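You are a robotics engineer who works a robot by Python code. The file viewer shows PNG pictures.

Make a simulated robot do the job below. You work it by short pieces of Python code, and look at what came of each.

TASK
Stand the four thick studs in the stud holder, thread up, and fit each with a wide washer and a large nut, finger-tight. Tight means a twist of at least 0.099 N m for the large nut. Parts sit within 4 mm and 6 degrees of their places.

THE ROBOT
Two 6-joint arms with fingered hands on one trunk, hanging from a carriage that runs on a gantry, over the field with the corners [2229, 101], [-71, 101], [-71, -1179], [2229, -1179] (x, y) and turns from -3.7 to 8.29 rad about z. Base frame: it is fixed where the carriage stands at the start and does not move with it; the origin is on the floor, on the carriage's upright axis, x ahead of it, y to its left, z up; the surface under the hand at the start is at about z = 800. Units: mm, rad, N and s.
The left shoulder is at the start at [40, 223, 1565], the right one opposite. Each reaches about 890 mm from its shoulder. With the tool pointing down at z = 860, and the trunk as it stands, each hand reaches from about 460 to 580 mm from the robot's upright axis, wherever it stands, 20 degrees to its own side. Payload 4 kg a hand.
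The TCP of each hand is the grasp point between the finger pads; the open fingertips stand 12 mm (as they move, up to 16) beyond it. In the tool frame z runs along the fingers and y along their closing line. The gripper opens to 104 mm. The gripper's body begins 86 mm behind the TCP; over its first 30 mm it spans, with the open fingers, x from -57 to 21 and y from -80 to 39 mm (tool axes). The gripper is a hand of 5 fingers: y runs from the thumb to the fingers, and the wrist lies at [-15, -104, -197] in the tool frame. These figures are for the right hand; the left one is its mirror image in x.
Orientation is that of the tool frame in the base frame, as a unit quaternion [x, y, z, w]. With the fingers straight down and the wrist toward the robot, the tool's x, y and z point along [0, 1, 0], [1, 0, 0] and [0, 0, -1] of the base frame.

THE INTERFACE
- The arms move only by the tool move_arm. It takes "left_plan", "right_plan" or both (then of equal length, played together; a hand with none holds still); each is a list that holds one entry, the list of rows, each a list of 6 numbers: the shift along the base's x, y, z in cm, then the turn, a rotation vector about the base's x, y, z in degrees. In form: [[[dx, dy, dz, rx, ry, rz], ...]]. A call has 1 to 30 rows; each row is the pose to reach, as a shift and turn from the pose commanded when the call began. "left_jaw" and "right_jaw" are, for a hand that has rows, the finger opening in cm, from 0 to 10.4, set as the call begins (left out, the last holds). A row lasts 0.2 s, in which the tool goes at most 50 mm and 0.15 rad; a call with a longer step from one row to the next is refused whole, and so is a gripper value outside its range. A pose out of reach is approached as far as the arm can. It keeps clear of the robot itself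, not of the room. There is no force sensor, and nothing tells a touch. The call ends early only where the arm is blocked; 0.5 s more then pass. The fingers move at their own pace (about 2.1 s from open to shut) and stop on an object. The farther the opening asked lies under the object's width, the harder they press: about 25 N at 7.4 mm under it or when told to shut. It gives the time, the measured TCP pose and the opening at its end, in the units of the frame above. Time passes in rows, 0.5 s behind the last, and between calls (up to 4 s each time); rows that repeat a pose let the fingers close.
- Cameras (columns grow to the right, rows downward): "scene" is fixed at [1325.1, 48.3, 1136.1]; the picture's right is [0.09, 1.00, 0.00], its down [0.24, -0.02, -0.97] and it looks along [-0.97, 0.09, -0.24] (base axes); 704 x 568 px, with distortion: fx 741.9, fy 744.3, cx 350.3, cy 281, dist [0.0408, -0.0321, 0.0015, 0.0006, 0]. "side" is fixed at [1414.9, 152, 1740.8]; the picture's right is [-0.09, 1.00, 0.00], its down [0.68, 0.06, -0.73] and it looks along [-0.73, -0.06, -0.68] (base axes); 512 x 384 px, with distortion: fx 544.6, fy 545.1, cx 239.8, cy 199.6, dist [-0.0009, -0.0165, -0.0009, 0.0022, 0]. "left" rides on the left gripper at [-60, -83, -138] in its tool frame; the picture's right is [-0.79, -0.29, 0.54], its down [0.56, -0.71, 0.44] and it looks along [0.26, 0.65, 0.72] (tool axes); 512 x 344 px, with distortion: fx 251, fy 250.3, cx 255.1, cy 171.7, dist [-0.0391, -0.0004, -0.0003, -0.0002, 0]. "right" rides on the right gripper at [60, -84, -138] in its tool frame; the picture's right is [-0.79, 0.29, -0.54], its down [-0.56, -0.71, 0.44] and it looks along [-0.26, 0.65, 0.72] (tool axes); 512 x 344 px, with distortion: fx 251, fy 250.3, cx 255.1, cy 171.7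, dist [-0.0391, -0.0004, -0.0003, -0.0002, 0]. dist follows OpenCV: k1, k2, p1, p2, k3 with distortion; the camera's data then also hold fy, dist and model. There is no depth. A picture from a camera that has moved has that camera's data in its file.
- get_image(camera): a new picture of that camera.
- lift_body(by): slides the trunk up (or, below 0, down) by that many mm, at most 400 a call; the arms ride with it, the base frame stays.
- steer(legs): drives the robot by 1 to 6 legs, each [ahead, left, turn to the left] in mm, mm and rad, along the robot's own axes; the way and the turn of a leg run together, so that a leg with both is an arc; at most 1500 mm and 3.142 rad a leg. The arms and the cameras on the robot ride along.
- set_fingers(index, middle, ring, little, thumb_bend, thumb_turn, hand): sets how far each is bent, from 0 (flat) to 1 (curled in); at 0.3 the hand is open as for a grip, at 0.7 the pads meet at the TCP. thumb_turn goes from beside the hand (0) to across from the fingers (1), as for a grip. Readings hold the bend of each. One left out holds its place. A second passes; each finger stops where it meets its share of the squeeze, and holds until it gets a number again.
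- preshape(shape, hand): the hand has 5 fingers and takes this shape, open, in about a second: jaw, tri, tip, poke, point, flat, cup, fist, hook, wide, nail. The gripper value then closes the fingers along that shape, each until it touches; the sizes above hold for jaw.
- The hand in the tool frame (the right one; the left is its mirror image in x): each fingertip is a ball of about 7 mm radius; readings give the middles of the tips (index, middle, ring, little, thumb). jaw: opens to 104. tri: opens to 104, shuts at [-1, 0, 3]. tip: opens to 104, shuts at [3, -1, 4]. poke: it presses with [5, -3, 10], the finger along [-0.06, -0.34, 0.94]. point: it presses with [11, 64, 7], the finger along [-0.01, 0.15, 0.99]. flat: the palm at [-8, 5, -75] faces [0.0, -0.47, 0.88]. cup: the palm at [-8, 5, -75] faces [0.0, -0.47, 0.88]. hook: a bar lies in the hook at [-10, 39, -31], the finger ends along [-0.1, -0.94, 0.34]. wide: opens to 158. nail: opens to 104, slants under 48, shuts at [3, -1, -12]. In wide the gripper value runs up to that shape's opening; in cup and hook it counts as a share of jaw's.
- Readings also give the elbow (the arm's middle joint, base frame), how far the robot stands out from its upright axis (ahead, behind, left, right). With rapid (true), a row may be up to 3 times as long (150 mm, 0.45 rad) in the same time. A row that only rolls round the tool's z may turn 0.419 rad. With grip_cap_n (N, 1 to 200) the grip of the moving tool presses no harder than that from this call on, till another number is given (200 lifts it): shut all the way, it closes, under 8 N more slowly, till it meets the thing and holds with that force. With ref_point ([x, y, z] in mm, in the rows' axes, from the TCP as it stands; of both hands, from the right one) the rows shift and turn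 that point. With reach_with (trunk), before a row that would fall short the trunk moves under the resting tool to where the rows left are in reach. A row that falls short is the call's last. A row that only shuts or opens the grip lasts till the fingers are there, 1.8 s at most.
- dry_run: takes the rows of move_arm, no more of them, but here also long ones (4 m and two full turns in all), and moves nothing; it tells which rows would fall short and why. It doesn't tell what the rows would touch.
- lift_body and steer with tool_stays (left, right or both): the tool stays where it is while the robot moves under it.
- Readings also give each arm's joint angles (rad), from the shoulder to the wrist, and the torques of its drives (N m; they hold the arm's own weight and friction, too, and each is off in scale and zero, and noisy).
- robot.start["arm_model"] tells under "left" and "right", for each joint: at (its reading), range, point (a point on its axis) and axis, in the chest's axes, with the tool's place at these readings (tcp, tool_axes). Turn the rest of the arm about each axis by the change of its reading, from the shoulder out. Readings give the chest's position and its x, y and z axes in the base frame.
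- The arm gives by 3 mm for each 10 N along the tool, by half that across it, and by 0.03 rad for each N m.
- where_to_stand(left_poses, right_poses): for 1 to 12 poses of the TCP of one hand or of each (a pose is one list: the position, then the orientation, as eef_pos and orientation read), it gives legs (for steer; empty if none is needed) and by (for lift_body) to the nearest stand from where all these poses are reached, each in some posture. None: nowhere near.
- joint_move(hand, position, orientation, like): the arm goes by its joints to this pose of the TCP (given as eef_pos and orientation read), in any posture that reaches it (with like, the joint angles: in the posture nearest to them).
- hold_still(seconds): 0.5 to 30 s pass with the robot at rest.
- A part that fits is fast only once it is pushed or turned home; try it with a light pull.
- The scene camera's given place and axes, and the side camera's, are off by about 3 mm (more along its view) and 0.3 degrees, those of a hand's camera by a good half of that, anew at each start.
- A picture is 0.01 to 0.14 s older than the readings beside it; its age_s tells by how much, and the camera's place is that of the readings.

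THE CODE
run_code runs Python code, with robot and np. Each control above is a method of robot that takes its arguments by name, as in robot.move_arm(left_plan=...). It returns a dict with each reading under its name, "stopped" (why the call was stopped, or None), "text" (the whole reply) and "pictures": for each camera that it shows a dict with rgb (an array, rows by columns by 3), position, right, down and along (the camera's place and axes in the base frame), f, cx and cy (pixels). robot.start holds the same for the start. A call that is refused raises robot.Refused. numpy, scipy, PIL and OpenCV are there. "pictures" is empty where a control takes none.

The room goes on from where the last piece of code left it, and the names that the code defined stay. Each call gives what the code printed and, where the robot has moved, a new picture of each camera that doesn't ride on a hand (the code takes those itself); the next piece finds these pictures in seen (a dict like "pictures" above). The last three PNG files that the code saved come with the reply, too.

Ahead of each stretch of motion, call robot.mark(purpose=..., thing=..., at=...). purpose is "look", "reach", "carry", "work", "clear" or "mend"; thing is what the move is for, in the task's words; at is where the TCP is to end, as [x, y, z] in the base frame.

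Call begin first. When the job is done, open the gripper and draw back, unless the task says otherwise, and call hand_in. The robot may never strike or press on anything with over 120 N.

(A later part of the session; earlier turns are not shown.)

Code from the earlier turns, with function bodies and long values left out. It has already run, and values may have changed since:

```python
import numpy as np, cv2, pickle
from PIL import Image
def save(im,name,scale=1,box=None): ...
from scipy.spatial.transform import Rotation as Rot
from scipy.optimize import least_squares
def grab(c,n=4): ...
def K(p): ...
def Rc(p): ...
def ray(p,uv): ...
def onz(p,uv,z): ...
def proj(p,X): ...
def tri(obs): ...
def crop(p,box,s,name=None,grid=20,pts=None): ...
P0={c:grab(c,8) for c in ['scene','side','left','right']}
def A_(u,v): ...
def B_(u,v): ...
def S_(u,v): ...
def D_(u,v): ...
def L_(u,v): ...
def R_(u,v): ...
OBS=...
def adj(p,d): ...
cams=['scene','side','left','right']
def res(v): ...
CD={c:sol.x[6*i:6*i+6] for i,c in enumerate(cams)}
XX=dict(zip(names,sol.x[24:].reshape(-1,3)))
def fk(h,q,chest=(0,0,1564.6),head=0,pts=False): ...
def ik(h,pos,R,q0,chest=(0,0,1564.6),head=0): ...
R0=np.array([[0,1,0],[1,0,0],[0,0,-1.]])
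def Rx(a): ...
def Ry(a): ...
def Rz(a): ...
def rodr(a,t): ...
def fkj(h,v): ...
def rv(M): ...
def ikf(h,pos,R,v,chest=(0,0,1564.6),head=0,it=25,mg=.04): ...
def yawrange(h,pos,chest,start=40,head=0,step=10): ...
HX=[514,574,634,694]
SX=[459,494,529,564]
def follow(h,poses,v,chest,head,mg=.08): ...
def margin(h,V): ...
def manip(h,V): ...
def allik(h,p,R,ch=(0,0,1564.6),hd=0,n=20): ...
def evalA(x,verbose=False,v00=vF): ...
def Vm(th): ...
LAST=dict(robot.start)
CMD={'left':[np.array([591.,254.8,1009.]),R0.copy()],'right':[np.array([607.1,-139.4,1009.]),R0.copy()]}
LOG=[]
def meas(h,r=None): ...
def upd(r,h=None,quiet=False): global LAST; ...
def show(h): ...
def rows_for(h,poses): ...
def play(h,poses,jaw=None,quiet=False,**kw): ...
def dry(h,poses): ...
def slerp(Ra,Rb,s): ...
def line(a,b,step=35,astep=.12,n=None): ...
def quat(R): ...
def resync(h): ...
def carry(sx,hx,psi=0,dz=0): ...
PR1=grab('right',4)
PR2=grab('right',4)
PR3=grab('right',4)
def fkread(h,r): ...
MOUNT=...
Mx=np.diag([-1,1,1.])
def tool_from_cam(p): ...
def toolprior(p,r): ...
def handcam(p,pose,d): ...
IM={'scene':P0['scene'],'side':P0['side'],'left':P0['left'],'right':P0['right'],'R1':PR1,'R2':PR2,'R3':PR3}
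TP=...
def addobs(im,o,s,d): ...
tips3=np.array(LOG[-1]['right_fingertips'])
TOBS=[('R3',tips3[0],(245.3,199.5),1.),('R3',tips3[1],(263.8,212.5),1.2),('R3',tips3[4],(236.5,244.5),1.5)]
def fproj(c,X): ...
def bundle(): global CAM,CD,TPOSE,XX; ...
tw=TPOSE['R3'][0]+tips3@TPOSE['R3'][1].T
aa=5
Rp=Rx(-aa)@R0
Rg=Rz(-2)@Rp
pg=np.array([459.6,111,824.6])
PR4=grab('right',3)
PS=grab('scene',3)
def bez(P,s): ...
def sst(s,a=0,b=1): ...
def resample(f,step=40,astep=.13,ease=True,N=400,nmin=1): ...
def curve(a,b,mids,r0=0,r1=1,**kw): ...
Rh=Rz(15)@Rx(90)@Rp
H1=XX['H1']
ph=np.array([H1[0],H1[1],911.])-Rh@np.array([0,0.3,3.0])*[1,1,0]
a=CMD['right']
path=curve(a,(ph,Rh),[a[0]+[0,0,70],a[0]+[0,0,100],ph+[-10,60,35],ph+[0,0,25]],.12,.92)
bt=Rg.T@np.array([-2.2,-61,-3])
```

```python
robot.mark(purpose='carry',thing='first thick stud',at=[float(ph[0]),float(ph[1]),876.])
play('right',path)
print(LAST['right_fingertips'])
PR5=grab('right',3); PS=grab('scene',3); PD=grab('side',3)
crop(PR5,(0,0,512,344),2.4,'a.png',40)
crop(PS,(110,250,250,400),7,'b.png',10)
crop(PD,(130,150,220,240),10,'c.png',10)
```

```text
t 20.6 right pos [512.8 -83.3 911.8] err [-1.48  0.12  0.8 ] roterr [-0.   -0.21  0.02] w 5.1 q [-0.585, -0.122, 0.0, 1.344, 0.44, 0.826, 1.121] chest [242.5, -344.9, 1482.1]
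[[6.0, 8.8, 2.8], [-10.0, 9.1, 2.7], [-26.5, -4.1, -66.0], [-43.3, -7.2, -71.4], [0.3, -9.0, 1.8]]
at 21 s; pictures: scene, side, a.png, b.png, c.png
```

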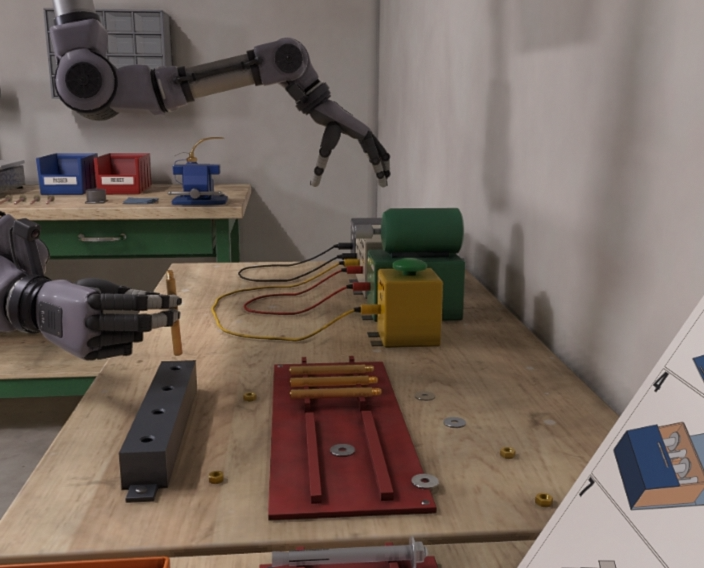

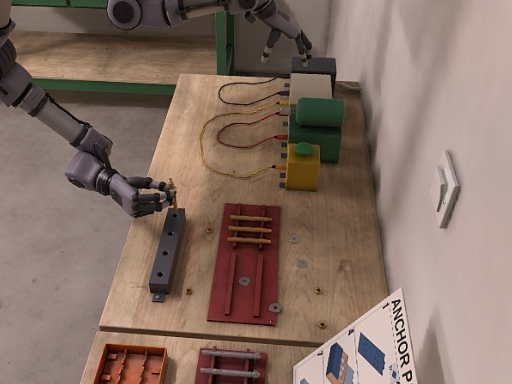

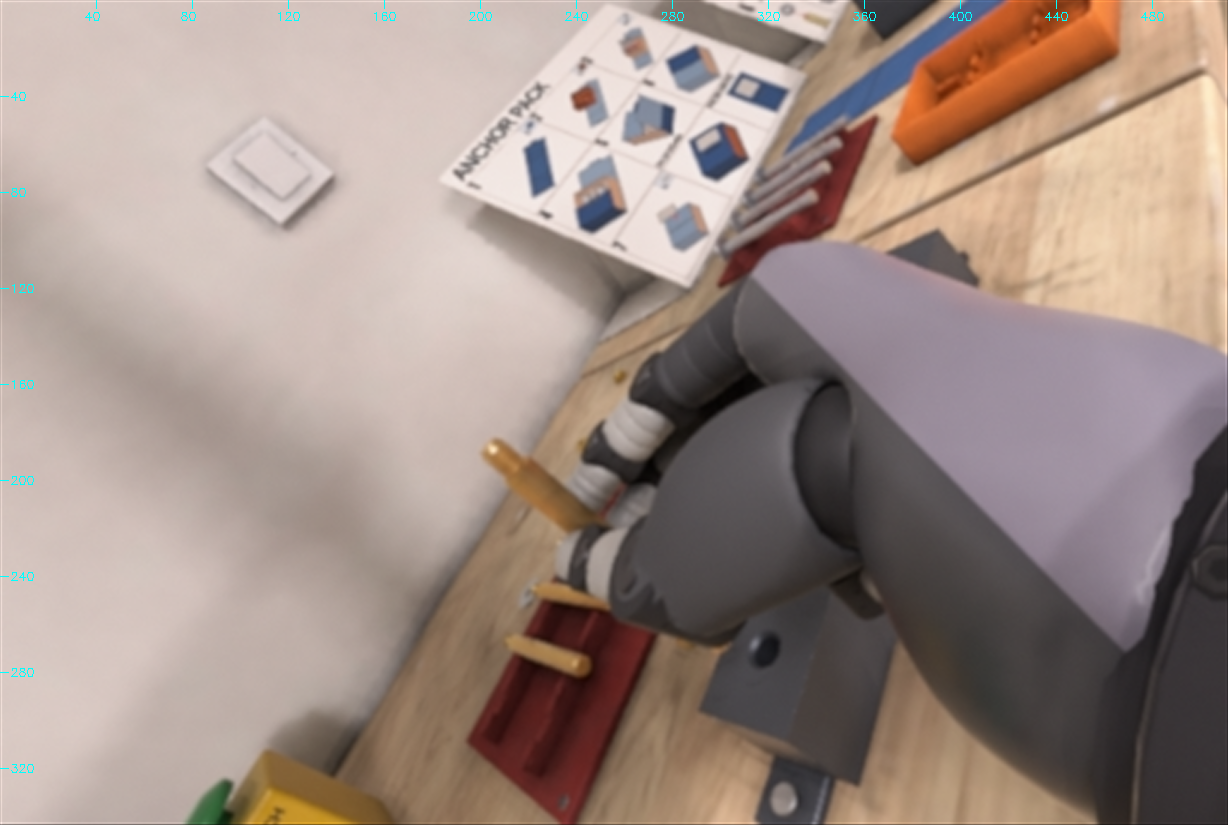

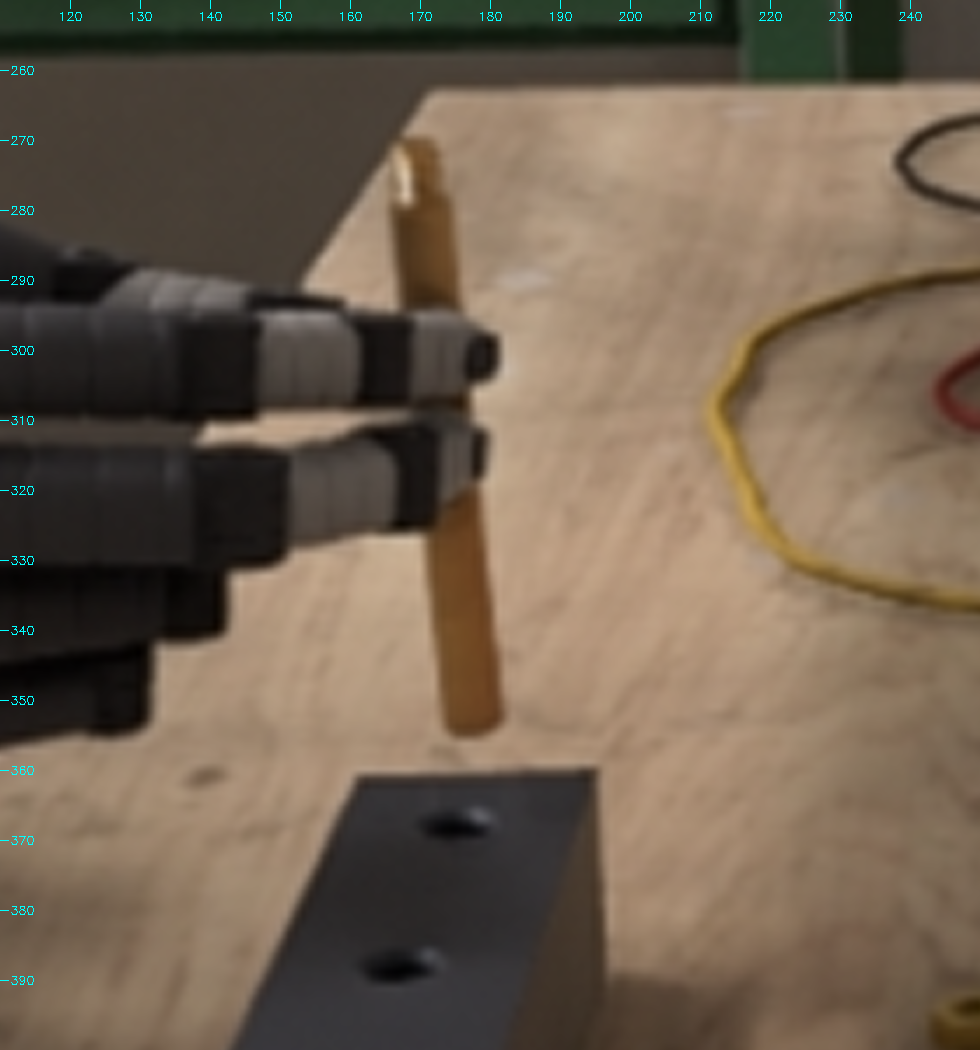

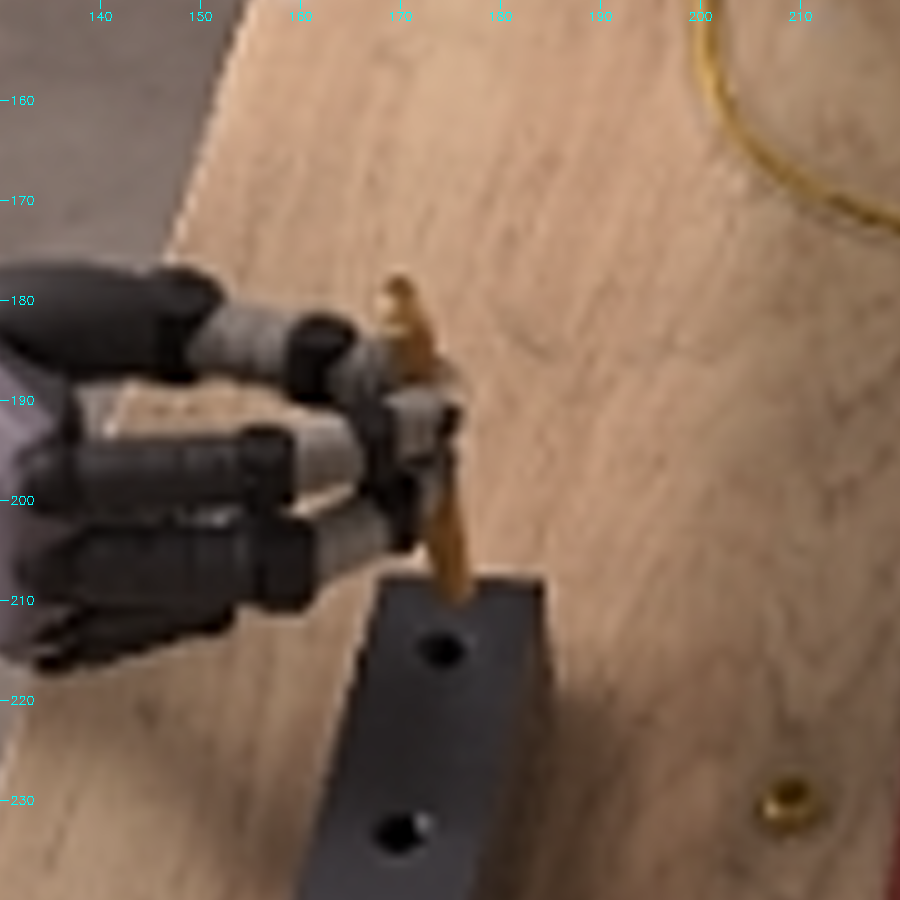

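```python
from scipy.ndimage import map_coordinates, gaussian_filter1d
def stat(p): return adj(p,CD[p['name']])
def feat(p,mode='brass'):
    im=p['rgb'].astype(float)
    if mode=='brass': return ((im[...,0]*.5+im[...,1]*.5-im[...,2])/(im.sum(-1)/3+20))[...,None]*200
    return im
def edge_search(F,uv,nrm,w=2.5,sign=0):
    t=np.arange(-w-1,w+1.01,.25); pts=uv[:,None,:]+nrm[:,None,:]*t[None,:,None]
    prof=np.stack([map_coordinates(F[...,k],[pts[...,1],pts[...,0]],order=3,mode='nearest') for k in range(F.shape[-1])],-1)
    g=gaussian_filter1d(prof,2,axis=1,order=1,mode='nearest')
    m=np.linalg.norm(g,axis=-1) if sign==0 else sign*g[...,0]
    m[:,:3]=-1e9;m[:,-3:]=-1e9
    i=m.argmax(1);k=np.arange(len(i)); a,b,c=m[k,i-1],m[k,i],m[k,i+1]
    ok=(a>-1e8)&(c>-1e8)
    d=np.where(ok,.5*(a-c)/np.minimum(a-2*b+c,-1e-9),0)
    return uv+nrm*(t[i]+.25*d)[:,None],np.where(ok,b,0)
def unit(v): return v/np.linalg.norm(v,axis=-1,keepdims=True)
SL=100.;TH=11.
def stud_contour(cam,b,ax,rngs,ends=(1,1),rad=5):
    o=np.array(cam['position']); side=unit(np.cross(ax,b-o)); X=[];N=[]
    for s0,s1 in rngs:
        for s in np.arange(s0,s1,2.):
            r=rad if s<SL-TH else 4
            for sg in(-1,1): X.append(b+ax*s+sg*side*r);N.append(sg*side)
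    tow=unit(np.cross(side,ax)); 
    for e,(c,r,sg) in zip(ends,((b,rad-.5,-1),(b+ax*SL,3.5,1))):
        if not e: continue
        d=unit(c-o); out=sg*ax-d*(d@(sg*ax)); k=np.sign(tow@out)
        for an in(-.5,-.25,0,.25,.5): X.append(c+r*(k*tow*np.cos(an)+side*np.sin(an)));N.append(unit(out))
    X=np.array(X);N=np.array(N);u=fproj(cam,X);n=unit(fproj(cam,X+.1*N)-u)
    return u,n
def axis_of(v): return unit(np.array([v[0],v[1],1.]))
def fit_stud(views,b0,ax0,prior=None,iters=4):
    v=np.r_[b0,ax0[0]/ax0[2],ax0[1]/ax0[2]]
    Fs=[feat(c,'rgb') for c,_,_ in views]
    for it in range(iters):
        T=[]
        for (c,rg,en),F in zip(views,Fs):
            u,n=stud_contour(c,v[:3],axis_of(v[3:]),rg,en); e,w=edge_search(F,u,n,2.5 if it<2 else 1.5); T.append((e,n,np.clip(w/2,0,1)))
        def f(v):
            r=[((stud_contour(c,v[:3],axis_of(v[3:]),rg,en)[0]-e)*n).sum(1)*w/.5 for (c,rg,en),(e,n,w) in zip(views,T)]
            if prior: r.append(prior(v[:3],axis_of(v[3:])))
            return np.concatenate(r)
        s=least_squares(f,v,loss='soft_l1');v=s.x
    return v[:3],axis_of(v[3:])
def pnp_hand(p,r,obs,quiet=False):
    pr=toolprior(p,r); h=p['name']
    def mk(d): return (pr[0]+d[:3],Rot.from_rotvec(np.radians(d[3:])).as_matrix()@pr[1])
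    def f(d):
        c=handcam(p,mk(d),CD[h]); return np.r_[np.concatenate([(fproj(c,X)[0]-u)/.5 for X,u in obs]) if obs else [],d/[.7,.7,.7,.12,.12,.12]]
    s=least_squares(f,np.zeros(6)); T=mk(s.x)
    if not quiet: print('pnp',s.x,'res',s.fun[:-6]*.5)
    return T,handcam(p,T,CD[h])
T5,c5=pnp_hand(PR5,LAST,[(XX['H1'],np.array([764,649])/2.4),(XX['c1'],np.array([756,745])/2.4*0+fproj(handcam(PR5,toolprior(PR5,LAST),CD['right']),XX['c1'])[0])][:1])
cs,cd_=stat(PS),stat(PD)
b0=tri([(cs,np.array([110+474/7,250+727/7])),(cd_,np.array([130+45.7,150+59.]))]);t0=tri([(cs,np.array([110+413/7,250+143/7])),(cd_,np.array([130+39.8,150+28.8])),(c5,np.array([493,450])/2.4)])
print(b0,t0)
views=[(cs,[(4,36),(76,86),(92,98)],(1,1)),(cd_,[(4,20)],(1,0)),(c5,[(70,86),(92,98)],(0,1))]
b,ax=fit_stud(views,b0[0],unit(t0[0]-b0[0]))
print(b,ax,np.degrees(ax[:2]),'in tool',T5[1].T@(b-T5[0]),T5[1].T@ax,T5[0])
ims=[crop(c,bx,s,None,0,pts=np.vstack([stud_contour(c,b,ax,[(0,100)])[0],fproj(c,[XX['H1'],XX['c1'],XX['c2']])])) for c,bx,s in ((cs,(150,260,210,380),8),(cd_,(155,165,195,225),16),(c5,(190,170,360,330),6))]
Image.fromarray(np.hstack(ims)).save('a.png')
```

```text
pnp [-0.4   0.55  0.44  0.02  0.02  0.  ] res [-0.32  0.06]
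(array([508.75, -77.51, 851.12]), [array([0.1, 0. ]), array([-0.1, -0. ])]) (array([515.28, -81.44, 949.88]), [array([-0.1,  0.3]), array([0.1, 0.1]), array([-0.2, -0.1])])
[508.98 -77.64 851.16] [ 0.07 -0.03  1.  ] [ 3.94 -2.  ] in tool [-59.75  -3.03  11.85] [ 0.99  0.06 -0.14] [513.41 -83.21 911.73]
at 21 s; pictures: none, as the robot has not moved
```

View /workdir/runs/start0/a.png

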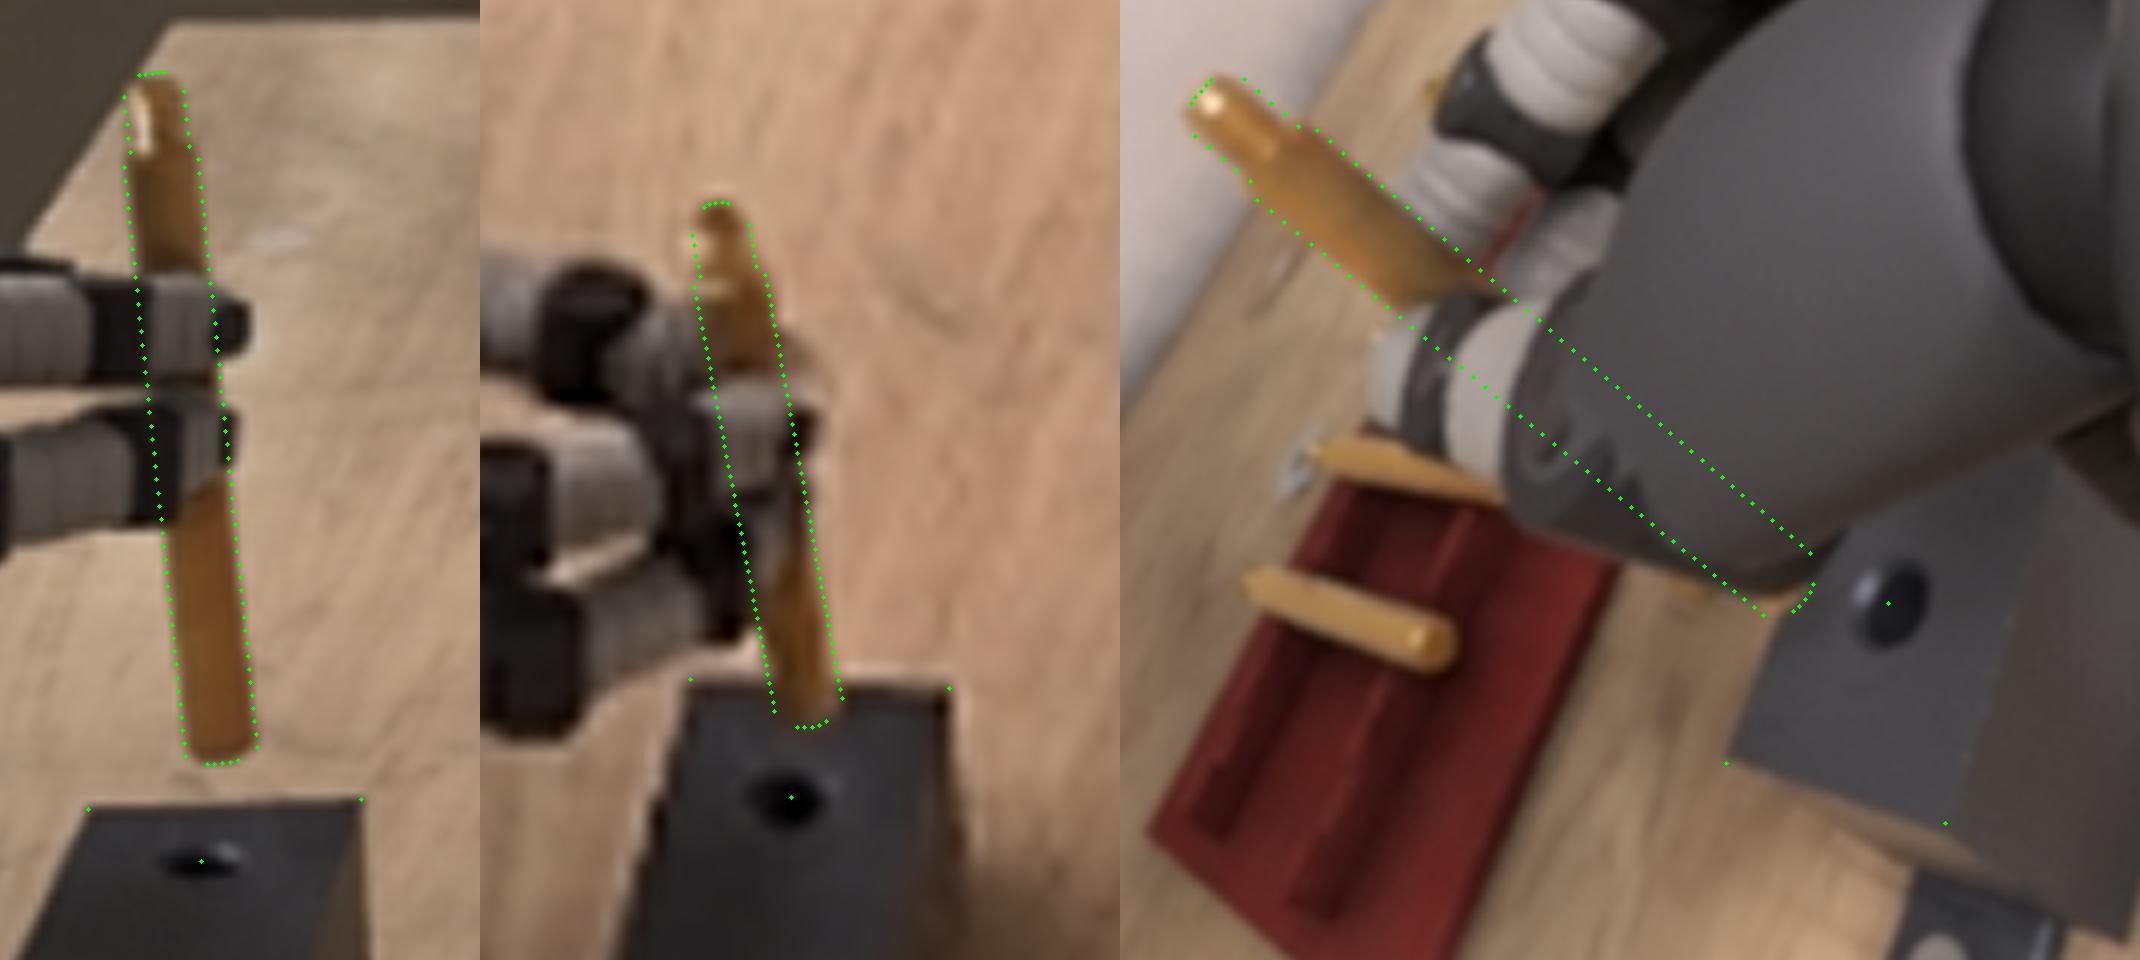

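```python
def align(ax,to=np.array([0,0,1.])):
    c=np.cross(ax,to); return Rot.from_rotvec(unit(c)*np.arcsin(np.linalg.norm(c))).as_matrix() if np.linalg.norm(c)>1e-9 else np.eye(3)
def moved(h,pt,dR,target):
    p,R=CMD[h]; return (np.array(target)+dR@(p-pt),dR@R)
g=moved('right',b,align(ax),XX['H1']+[0,0,3]); print(g[0],dry('right',[g,(g[0]-[0,0,28],g[1])]).split('\n')[0])
play('right',line(CMD['right'],g,n=3))
PR6=grab('right',3); PS=grab('scene',3); PD=grab('side',3)
def studcheck(Hn,b0,ax0=np.array([0,0,1.]),vs=None,obs=None):
    global T6,c6,cs,cd_
    T6,c6=pnp_hand(PR6,LAST,obs or [],True); cs,cd_=stat(PS),stat(PD)
    views=vs or [(cs,[(10,36),(76,86),(92,98)],(0,1)),(cd_,[(4,20)],(0,0)),(c6,[(70,86),(92,98)],(0,1))]
    b,ax=fit_stud(views,b0,ax0)
    print('base',b,'off',b-XX[Hn],np.degrees(ax[:2]),'in tool',T6[1].T@(b-T6[0]),T6[1].T@ax)
    u=fproj(cs,b)[0];v=fproj(cd_,b)[0]
    ims=[crop(c,bx,s,None,0,pts=np.vstack([stud_contour(c,b,ax,[(0,100)])[0][::3],fproj(c,[XX[Hn]])])) for c,bx,s in ((cs,(int(u[0])-30,int(u[1])-100,int(u[0])+30,int(u[1])+20),7),(cd_,(int(v[0])-15,int(v[1])-45,int(v[0])+15,int(v[1])+15),14),(c6,(190,160,350,328),5))]
    Image.fromarray(np.hstack(ims)).save('a.png')
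    return b,ax
b,ax=studcheck('H1',XX['H1']+[0,0,3])
```

```text
[514.96 -84.15 899.77] every row is in reach
t 21.5 right pos [513.9 -84.  900.6] err [-1.06  0.15  0.83] roterr [-0.   -0.06  0.03] w 5.1 q [-0.565, -0.117, 0.0, 1.302, 0.449, 0.841, 1.052] chest [242.5, -344.9, 1482.1]
base [515.2  -80.   838.26] off [1.4  0.45 1.72] [-0.28 -0.05] in tool [-60.16  -2.22  12.12] [ 0.99  0.05 -0.14]
at 22 s; pictures: scene, side, a.png
```

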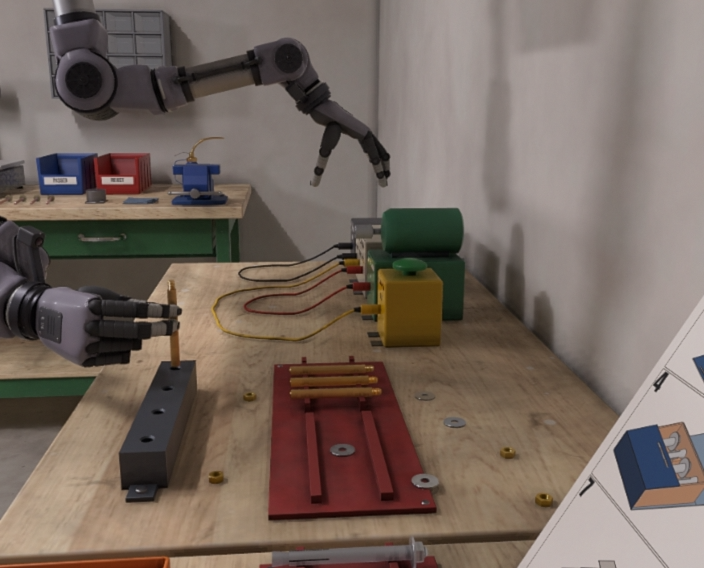

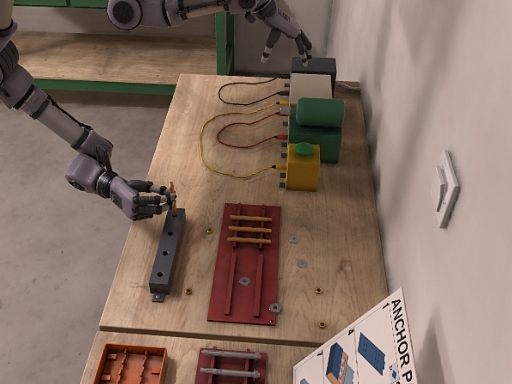

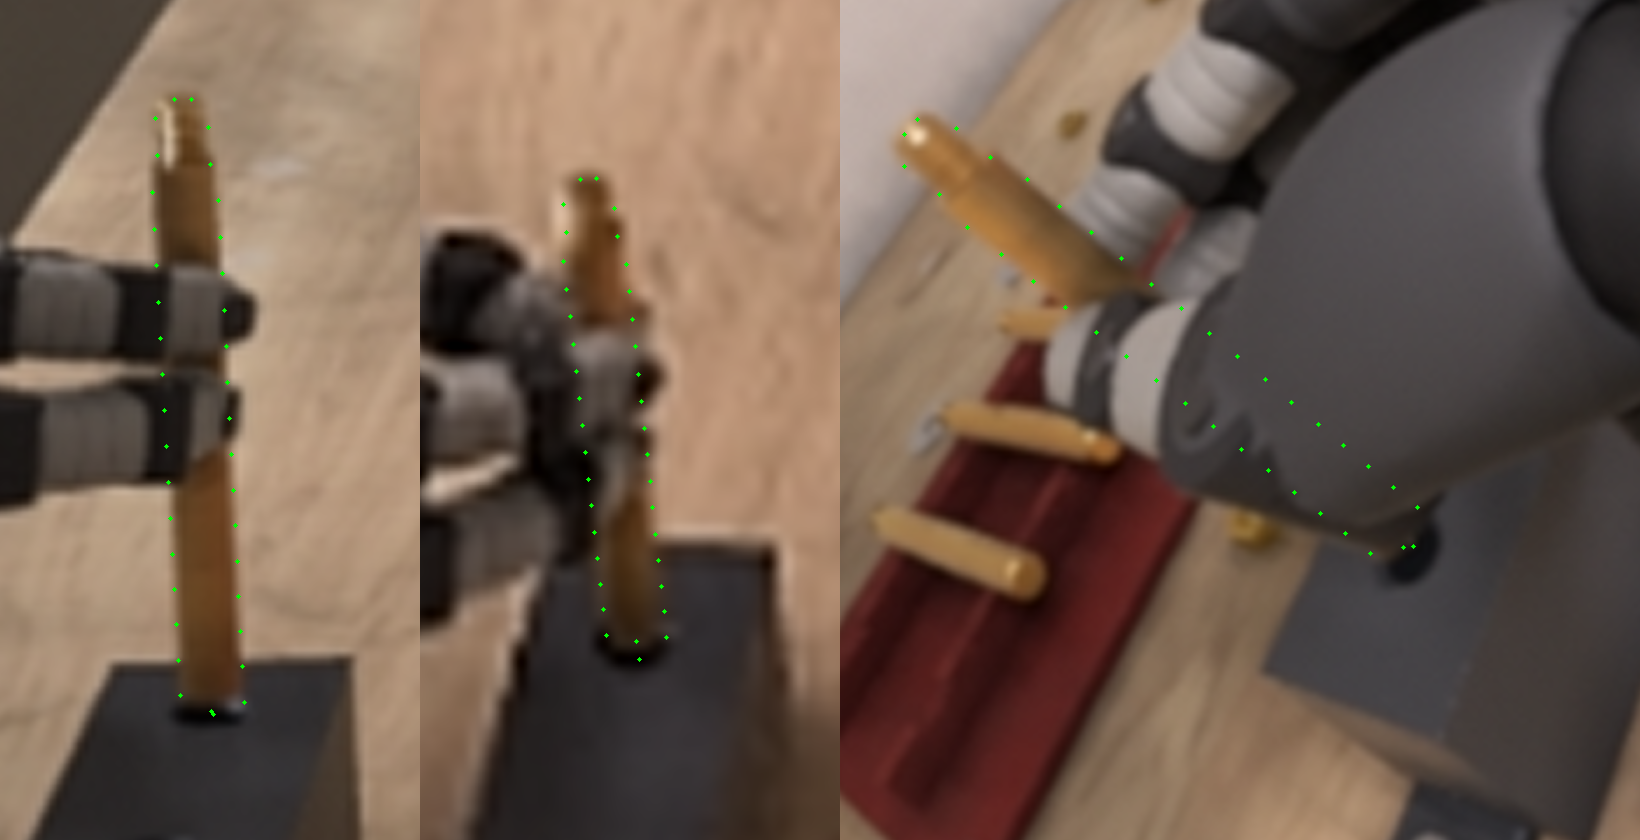

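```python
p,R=CMD['right']; tq0=np.array(LAST['right_joint torques'])
play('right',[(p-[0.3,0.1,d],R) for d in (2.5,5,8,13,20,27)])
print(np.array(LAST['right_joint torques'])-tq0)
PR6=grab('right',3); PS=grab('scene',3); PD=grab('side',3)
def studcheck(Hn,b0,ax0=np.array([0,0,1.]),vs=None,obs=None,pri=None):
    global T6,c6,cs,cd_
    T6,c6=pnp_hand(PR6,LAST,obs or [],True); cs,cd_=stat(PS),stat(PD)
    C={'s':cs,'d':cd_,'h':c6}
    views=[(C[k],rg,en) for k,rg,en in vs]
    b,ax=fit_stud(views,b0,ax0,pri)
    print('base',b,'off',b-XX[Hn],np.degrees(ax[:2]),'top',b+ax*SL,'in tool',T6[1].T@(b-T6[0]),T6[1].T@ax)
    u=fproj(cs,b)[0];v=fproj(cd_,b)[0]
    ims=[crop(c,bx,s,None,0,pts=np.vstack([stud_contour(c,b,ax,[(0,100)])[0][::3],fproj(c,[XX[Hn]])])) for c,bx,s in ((cs,(int(u[0])-30,int(u[1])-105,int(u[0])+30,int(u[1])+15),7),(cd_,(int(v[0])-15,int(v[1])-45,int(v[0])+15,int(v[1])+15),14),(c6,(190,160,350,328),5))]
    Image.fromarray(np.hstack(ims)).save('a.png')
    return b,ax
b,ax=studcheck('H1',XX['H1']+[0,0,-24],vs=[('s',[(28,38),(76,86),(92,98)],(0,1)),('d',[(80,86)],(0,1)),('h',[(70,86),(92,98)],(0,1))],pri=lambda b,ax:(b+ax*24-XX['H1'])[:2]/1.)
```

```text
t 23.0 right pos [514.9 -84.2 874. ] err [0.24 0.05 1.23] roterr [ 0.12 -0.04  0.01] w 4.8 q [-0.482, -0.108, 0.0, 1.119, 0.429, 0.935, 1.101] chest [242.5, -344.7, 1482.1]
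[-0.09 -0.17  0.04 -0.93 -0.13  0.16  0.07]
base [513.23 -79.98 812.4 ] off [ -0.56   0.48 -24.13] [ 0.99 -0.03] top [514.96 -80.03 912.39] in tool [-60.13  -3.96  12.65] [ 0.99  0.07 -0.14]
at 23 s; pictures: scene, side, a.png
```

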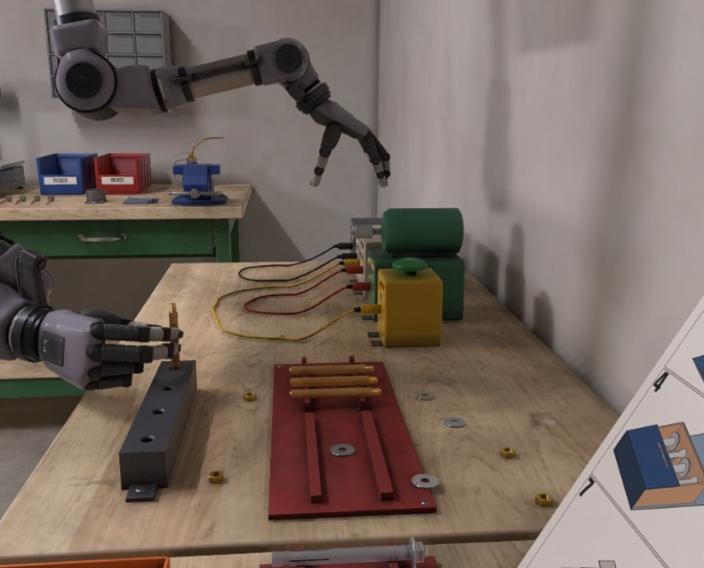

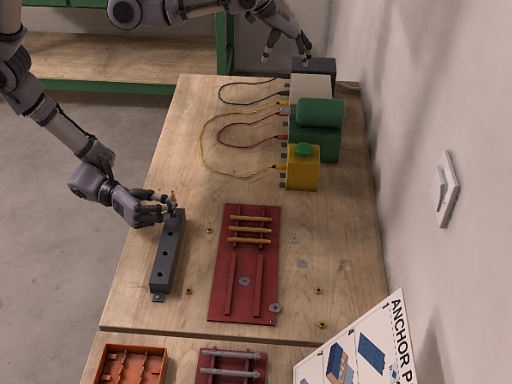

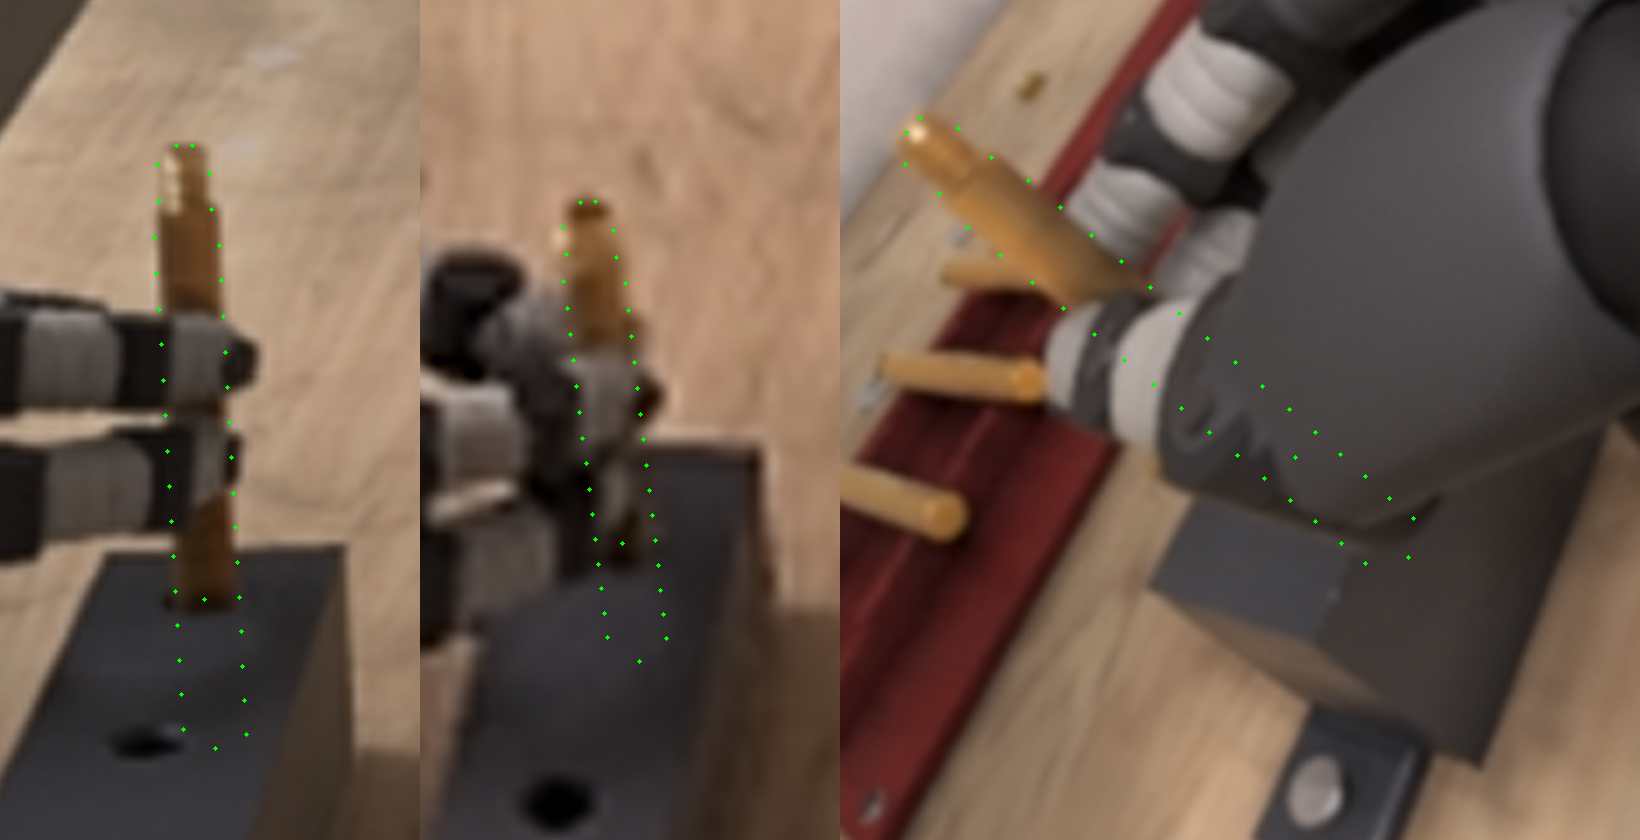

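```python
p,R=CMD['right']; tq0=np.array(LAST['right_joint torques'])
play('right',[(p-[0,0,d],R) for d in (3,6,9)])
print(np.array(LAST['right_joint torques'])-tq0)
PR6=grab('right',3); PS=grab('scene',3); PD=grab('side',3)
b,ax=studcheck('H1',XX['H1']+[0,0,-32],vs=[('s',[(76,86),(92,98)],(0,1)),('d',[(80,86)],(0,1)),('h',[(70,86),(92,98)],(0,1))],pri=lambda b,ax:(b+ax*30-XX['H1'])[:2]/.5)
crop(PS,(0,280,240,440),5,'b.png',20)
```

```text
t 24.1 right pos [516.  -83.2 865.9] err [1.34 1.05 2.13] roterr [ 0.26 -0.25  0.15] w 4.5 q [-0.45, -0.105, 0.0, 1.051, 0.422, 0.974, 1.119] chest [242.6, -344.9, 1482.2]
[ 0.    0.29  0.   -2.5   0.67 -1.58 -0.26]
base [513.36 -80.86 805.87] off [ -0.43  -0.41 -30.67] [1.4  0.69] top [515.81 -79.66 905.83] in tool [-58.74  -5.12  11.29] [ 0.99  0.09 -0.13]
at 24 s; pictures: scene, side, a.png, b.png
```

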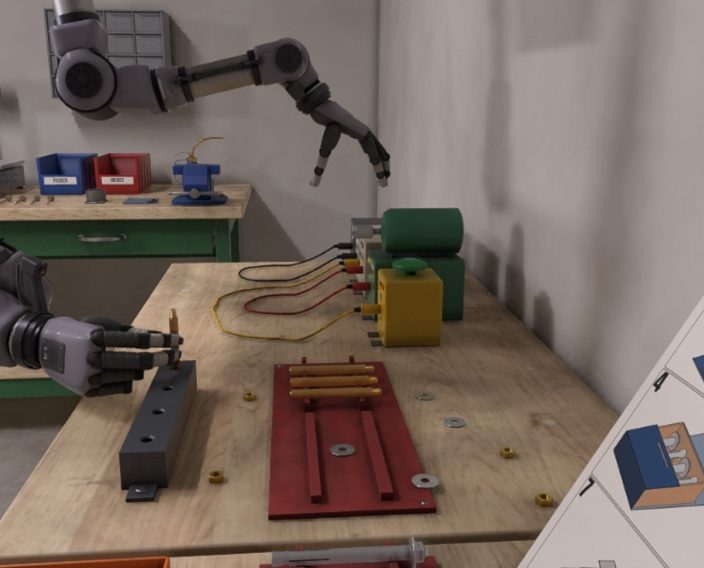

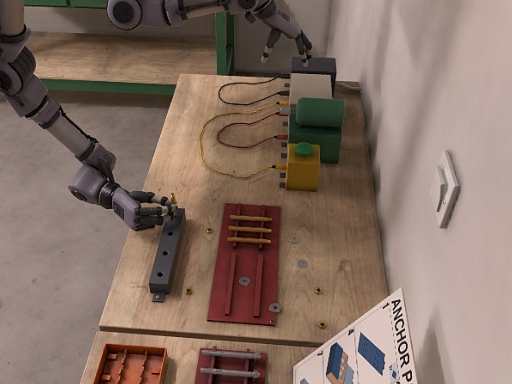

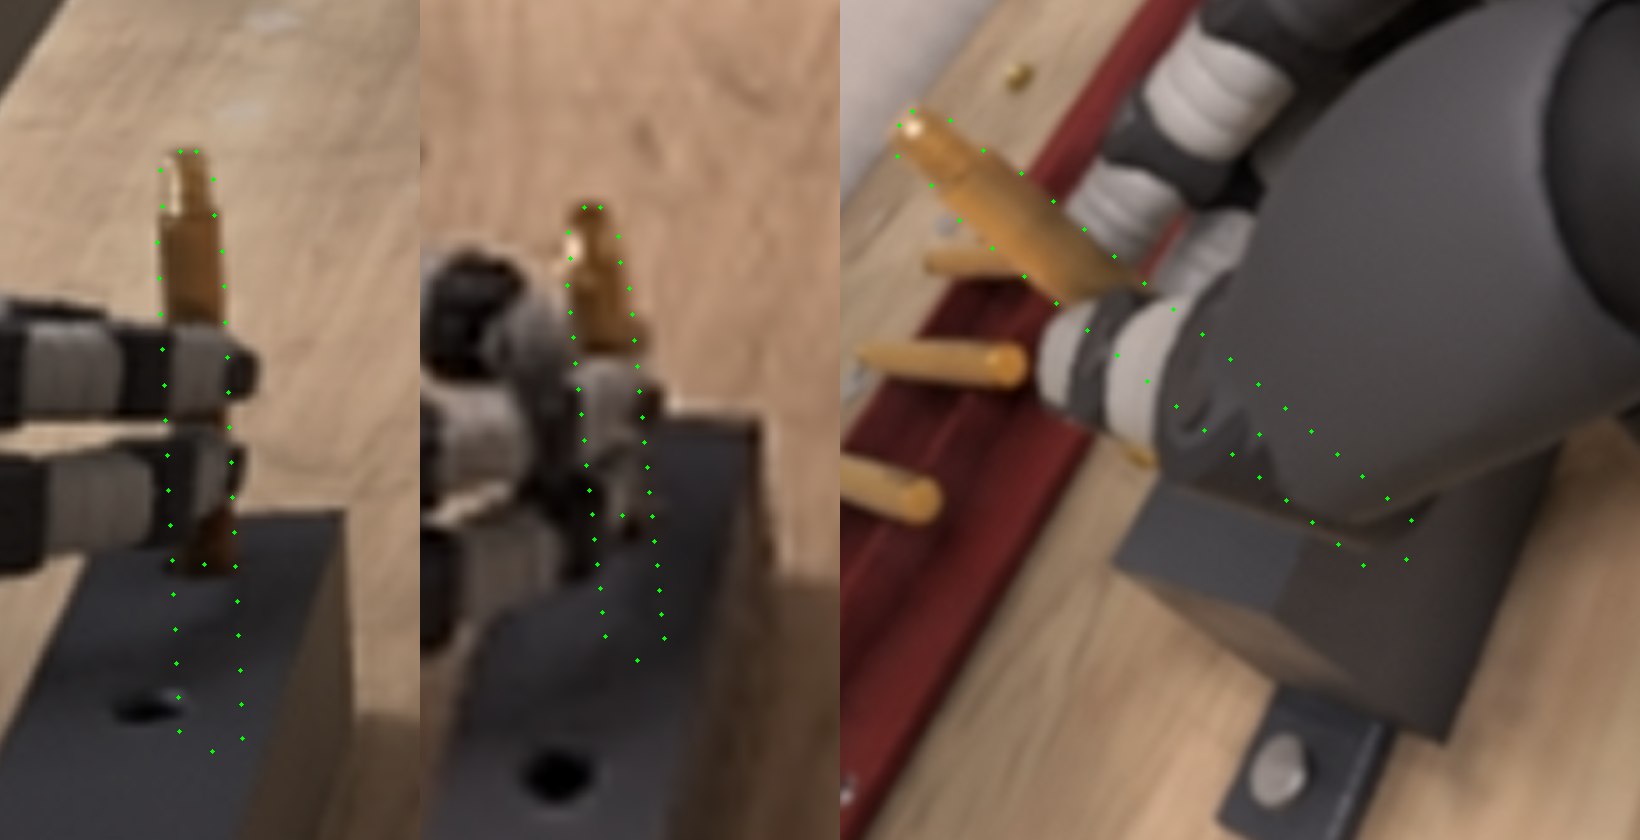

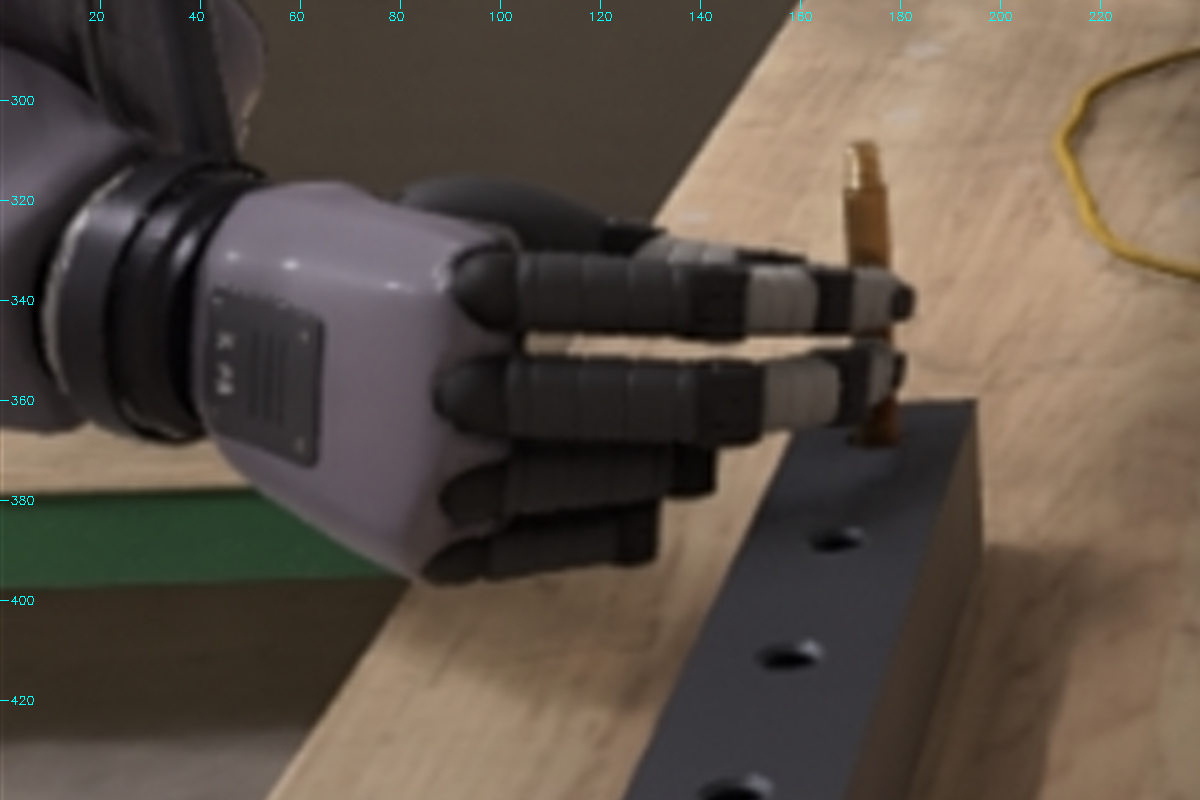

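```python
def hand_spheres(w):
    t=w/2+7
    S=[(7,t,4,8),(-10,t,3,8),(0,-t,2,8),(8,t+14,-12,9),(-10,t+14,-12,9),(10,t+24,-35,11),(-11,t+24,-35,11),(10,34,-60,11),(-11,34,-60,11),(10,25,-85,12),(-11,25,-85,12),
       (-31,25,-35,11),(-31,5,-35,11),(-50,20,-45,11),(-48,0,-45,11),(-26,-7,-58,10),(-43,-9,-65,10),(-32,25,-62,11),(-50,22,-66,11),(-32,25,-85,12),(-50,20,-88,12),
       (0,-t-14,-15,11),(0,-t-28,-35,14),(0,-45,-60,19),(0,-45,-90,22),(-18,-10,-105,42),(-15,-50,-130,40),(-15,-104,-197,55),(60,-84,-138,25)]
    return np.array(S,float)
def clearance(path,studs,w,extra=None,skip=0):
    S=hand_spheres(w)
    if extra is not None: S=np.vstack([S,extra])
    out=[]
    for p,R in path:
        X=p+S[:,:3]@R.T; m=1e9
        for s in studs:
            d=np.linalg.norm(np.c_[X[:,:2]-s[:2],np.maximum(X[:,2]-906,0)],axis=1)-S[:,3]-5; m=min(m,d.min())
        out.append(round(float(m)))
    return out
STUD={1:(XX['S1t']+XX['S1b'])/2}
def studpick(i):
    t,b_=XX['S%dt'%i],XX['S%db'%i]; x=b_[0]+(t[0]-b_[0])*.62
    return np.array([x+.4,111,824.6]),Rp
pg,Rg=studpick(2); a=CMD['right']
back=curve(a,(pg+[0,0,22],Rg),[a[0]+[0,-15,70],a[0]+[0,-15,150],pg+[0,-40,130],pg+[0,0,75]],.15,.88)
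for (p,R),c in zip(back,clearance(back,[XX['H1']],22)): print(p,c)
print(dry('right',back).split('\n')[0])
```

```text
[514.64 -87.36 880.76] 4
[514.16 -88.11 913.27] 5
[512.65 -77.79 939.05] 17
[511.18 -65.61 949.6 ] 22
[509.74 -53.06 954.9 ] 24
[508.32 -40.24 957.29] 25
[506.92 -27.21 957.65] 27
[505.54 -13.99 956.41] 32
[504.17  -0.61 953.79] 39
[502.82  12.92 949.91] 48
[501.49  26.59 944.78] 58
[500.18  40.42 938.33] 69
[498.91  54.44 930.36] 81
[497.67  68.75 920.41] 93
[496.47  83.62 907.29] 107
[495.32  99.95 886.42] 121
[494.82 109.89 859.97] 128
[494.8 111.  846.6] 130
every row is in reach
at 24 s; pictures: scene, side
```

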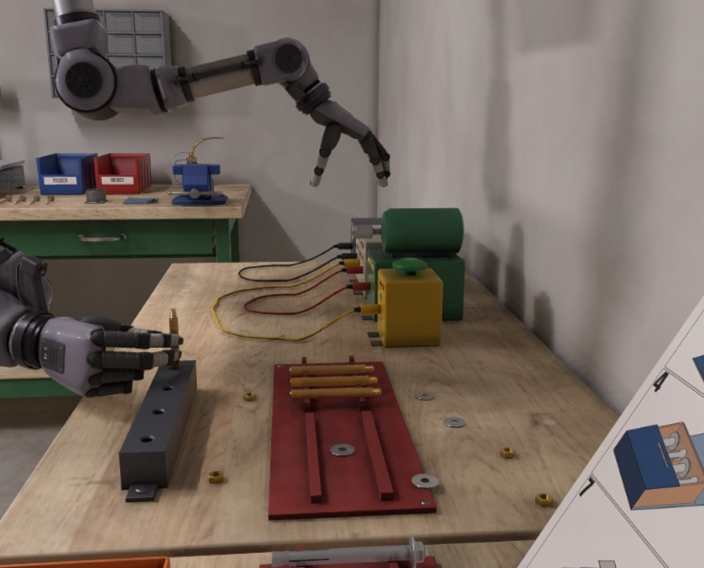

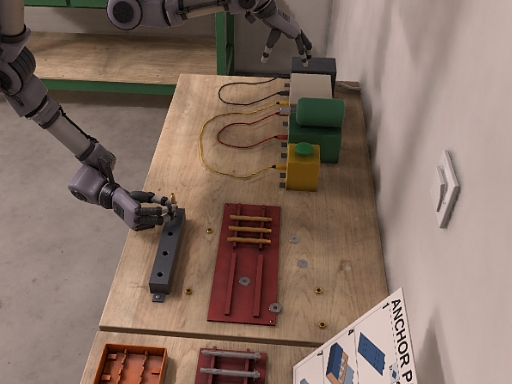

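```python
robot.mark(purpose='clear',thing='first thick stud',at=a[0].tolist())
play('right',[a],jaw=20,quiet=True)
robot.mark(purpose='reach',thing='second thick stud',at=pg.tolist())
play('right',back)
PR7=grab('right',3); PS=grab('scene',3)
def pickcheck(p):
    T=toolprior(p,LAST); c=handcam(p,T,CD['right'])
    print('tool est',T[0],'cmd',CMD['right'][0])
    crop(p,(130,20,360,320),3.5,'a.png',20,pts=fproj(c,[XX[n] for n in XX]))
pickcheck(PR7)
crop(PS,(130,280,400,400),5,'b.png',20)
```

```text
t 29.7 right pos [494.  111.8 847.2] err [-0.8  0.8  0.6] roterr [0.06 0.08 0.08] w 21.1 q [0.293, -0.054, 0.0, 1.112, 2.445, 1.52, -1.511] chest [242.6, -344.9, 1482.1]
tool est [494.2  111.79 847.07] cmd [494.8 111.  846.6]
at 30 s; pictures: scene, side, a.png, b.png
```

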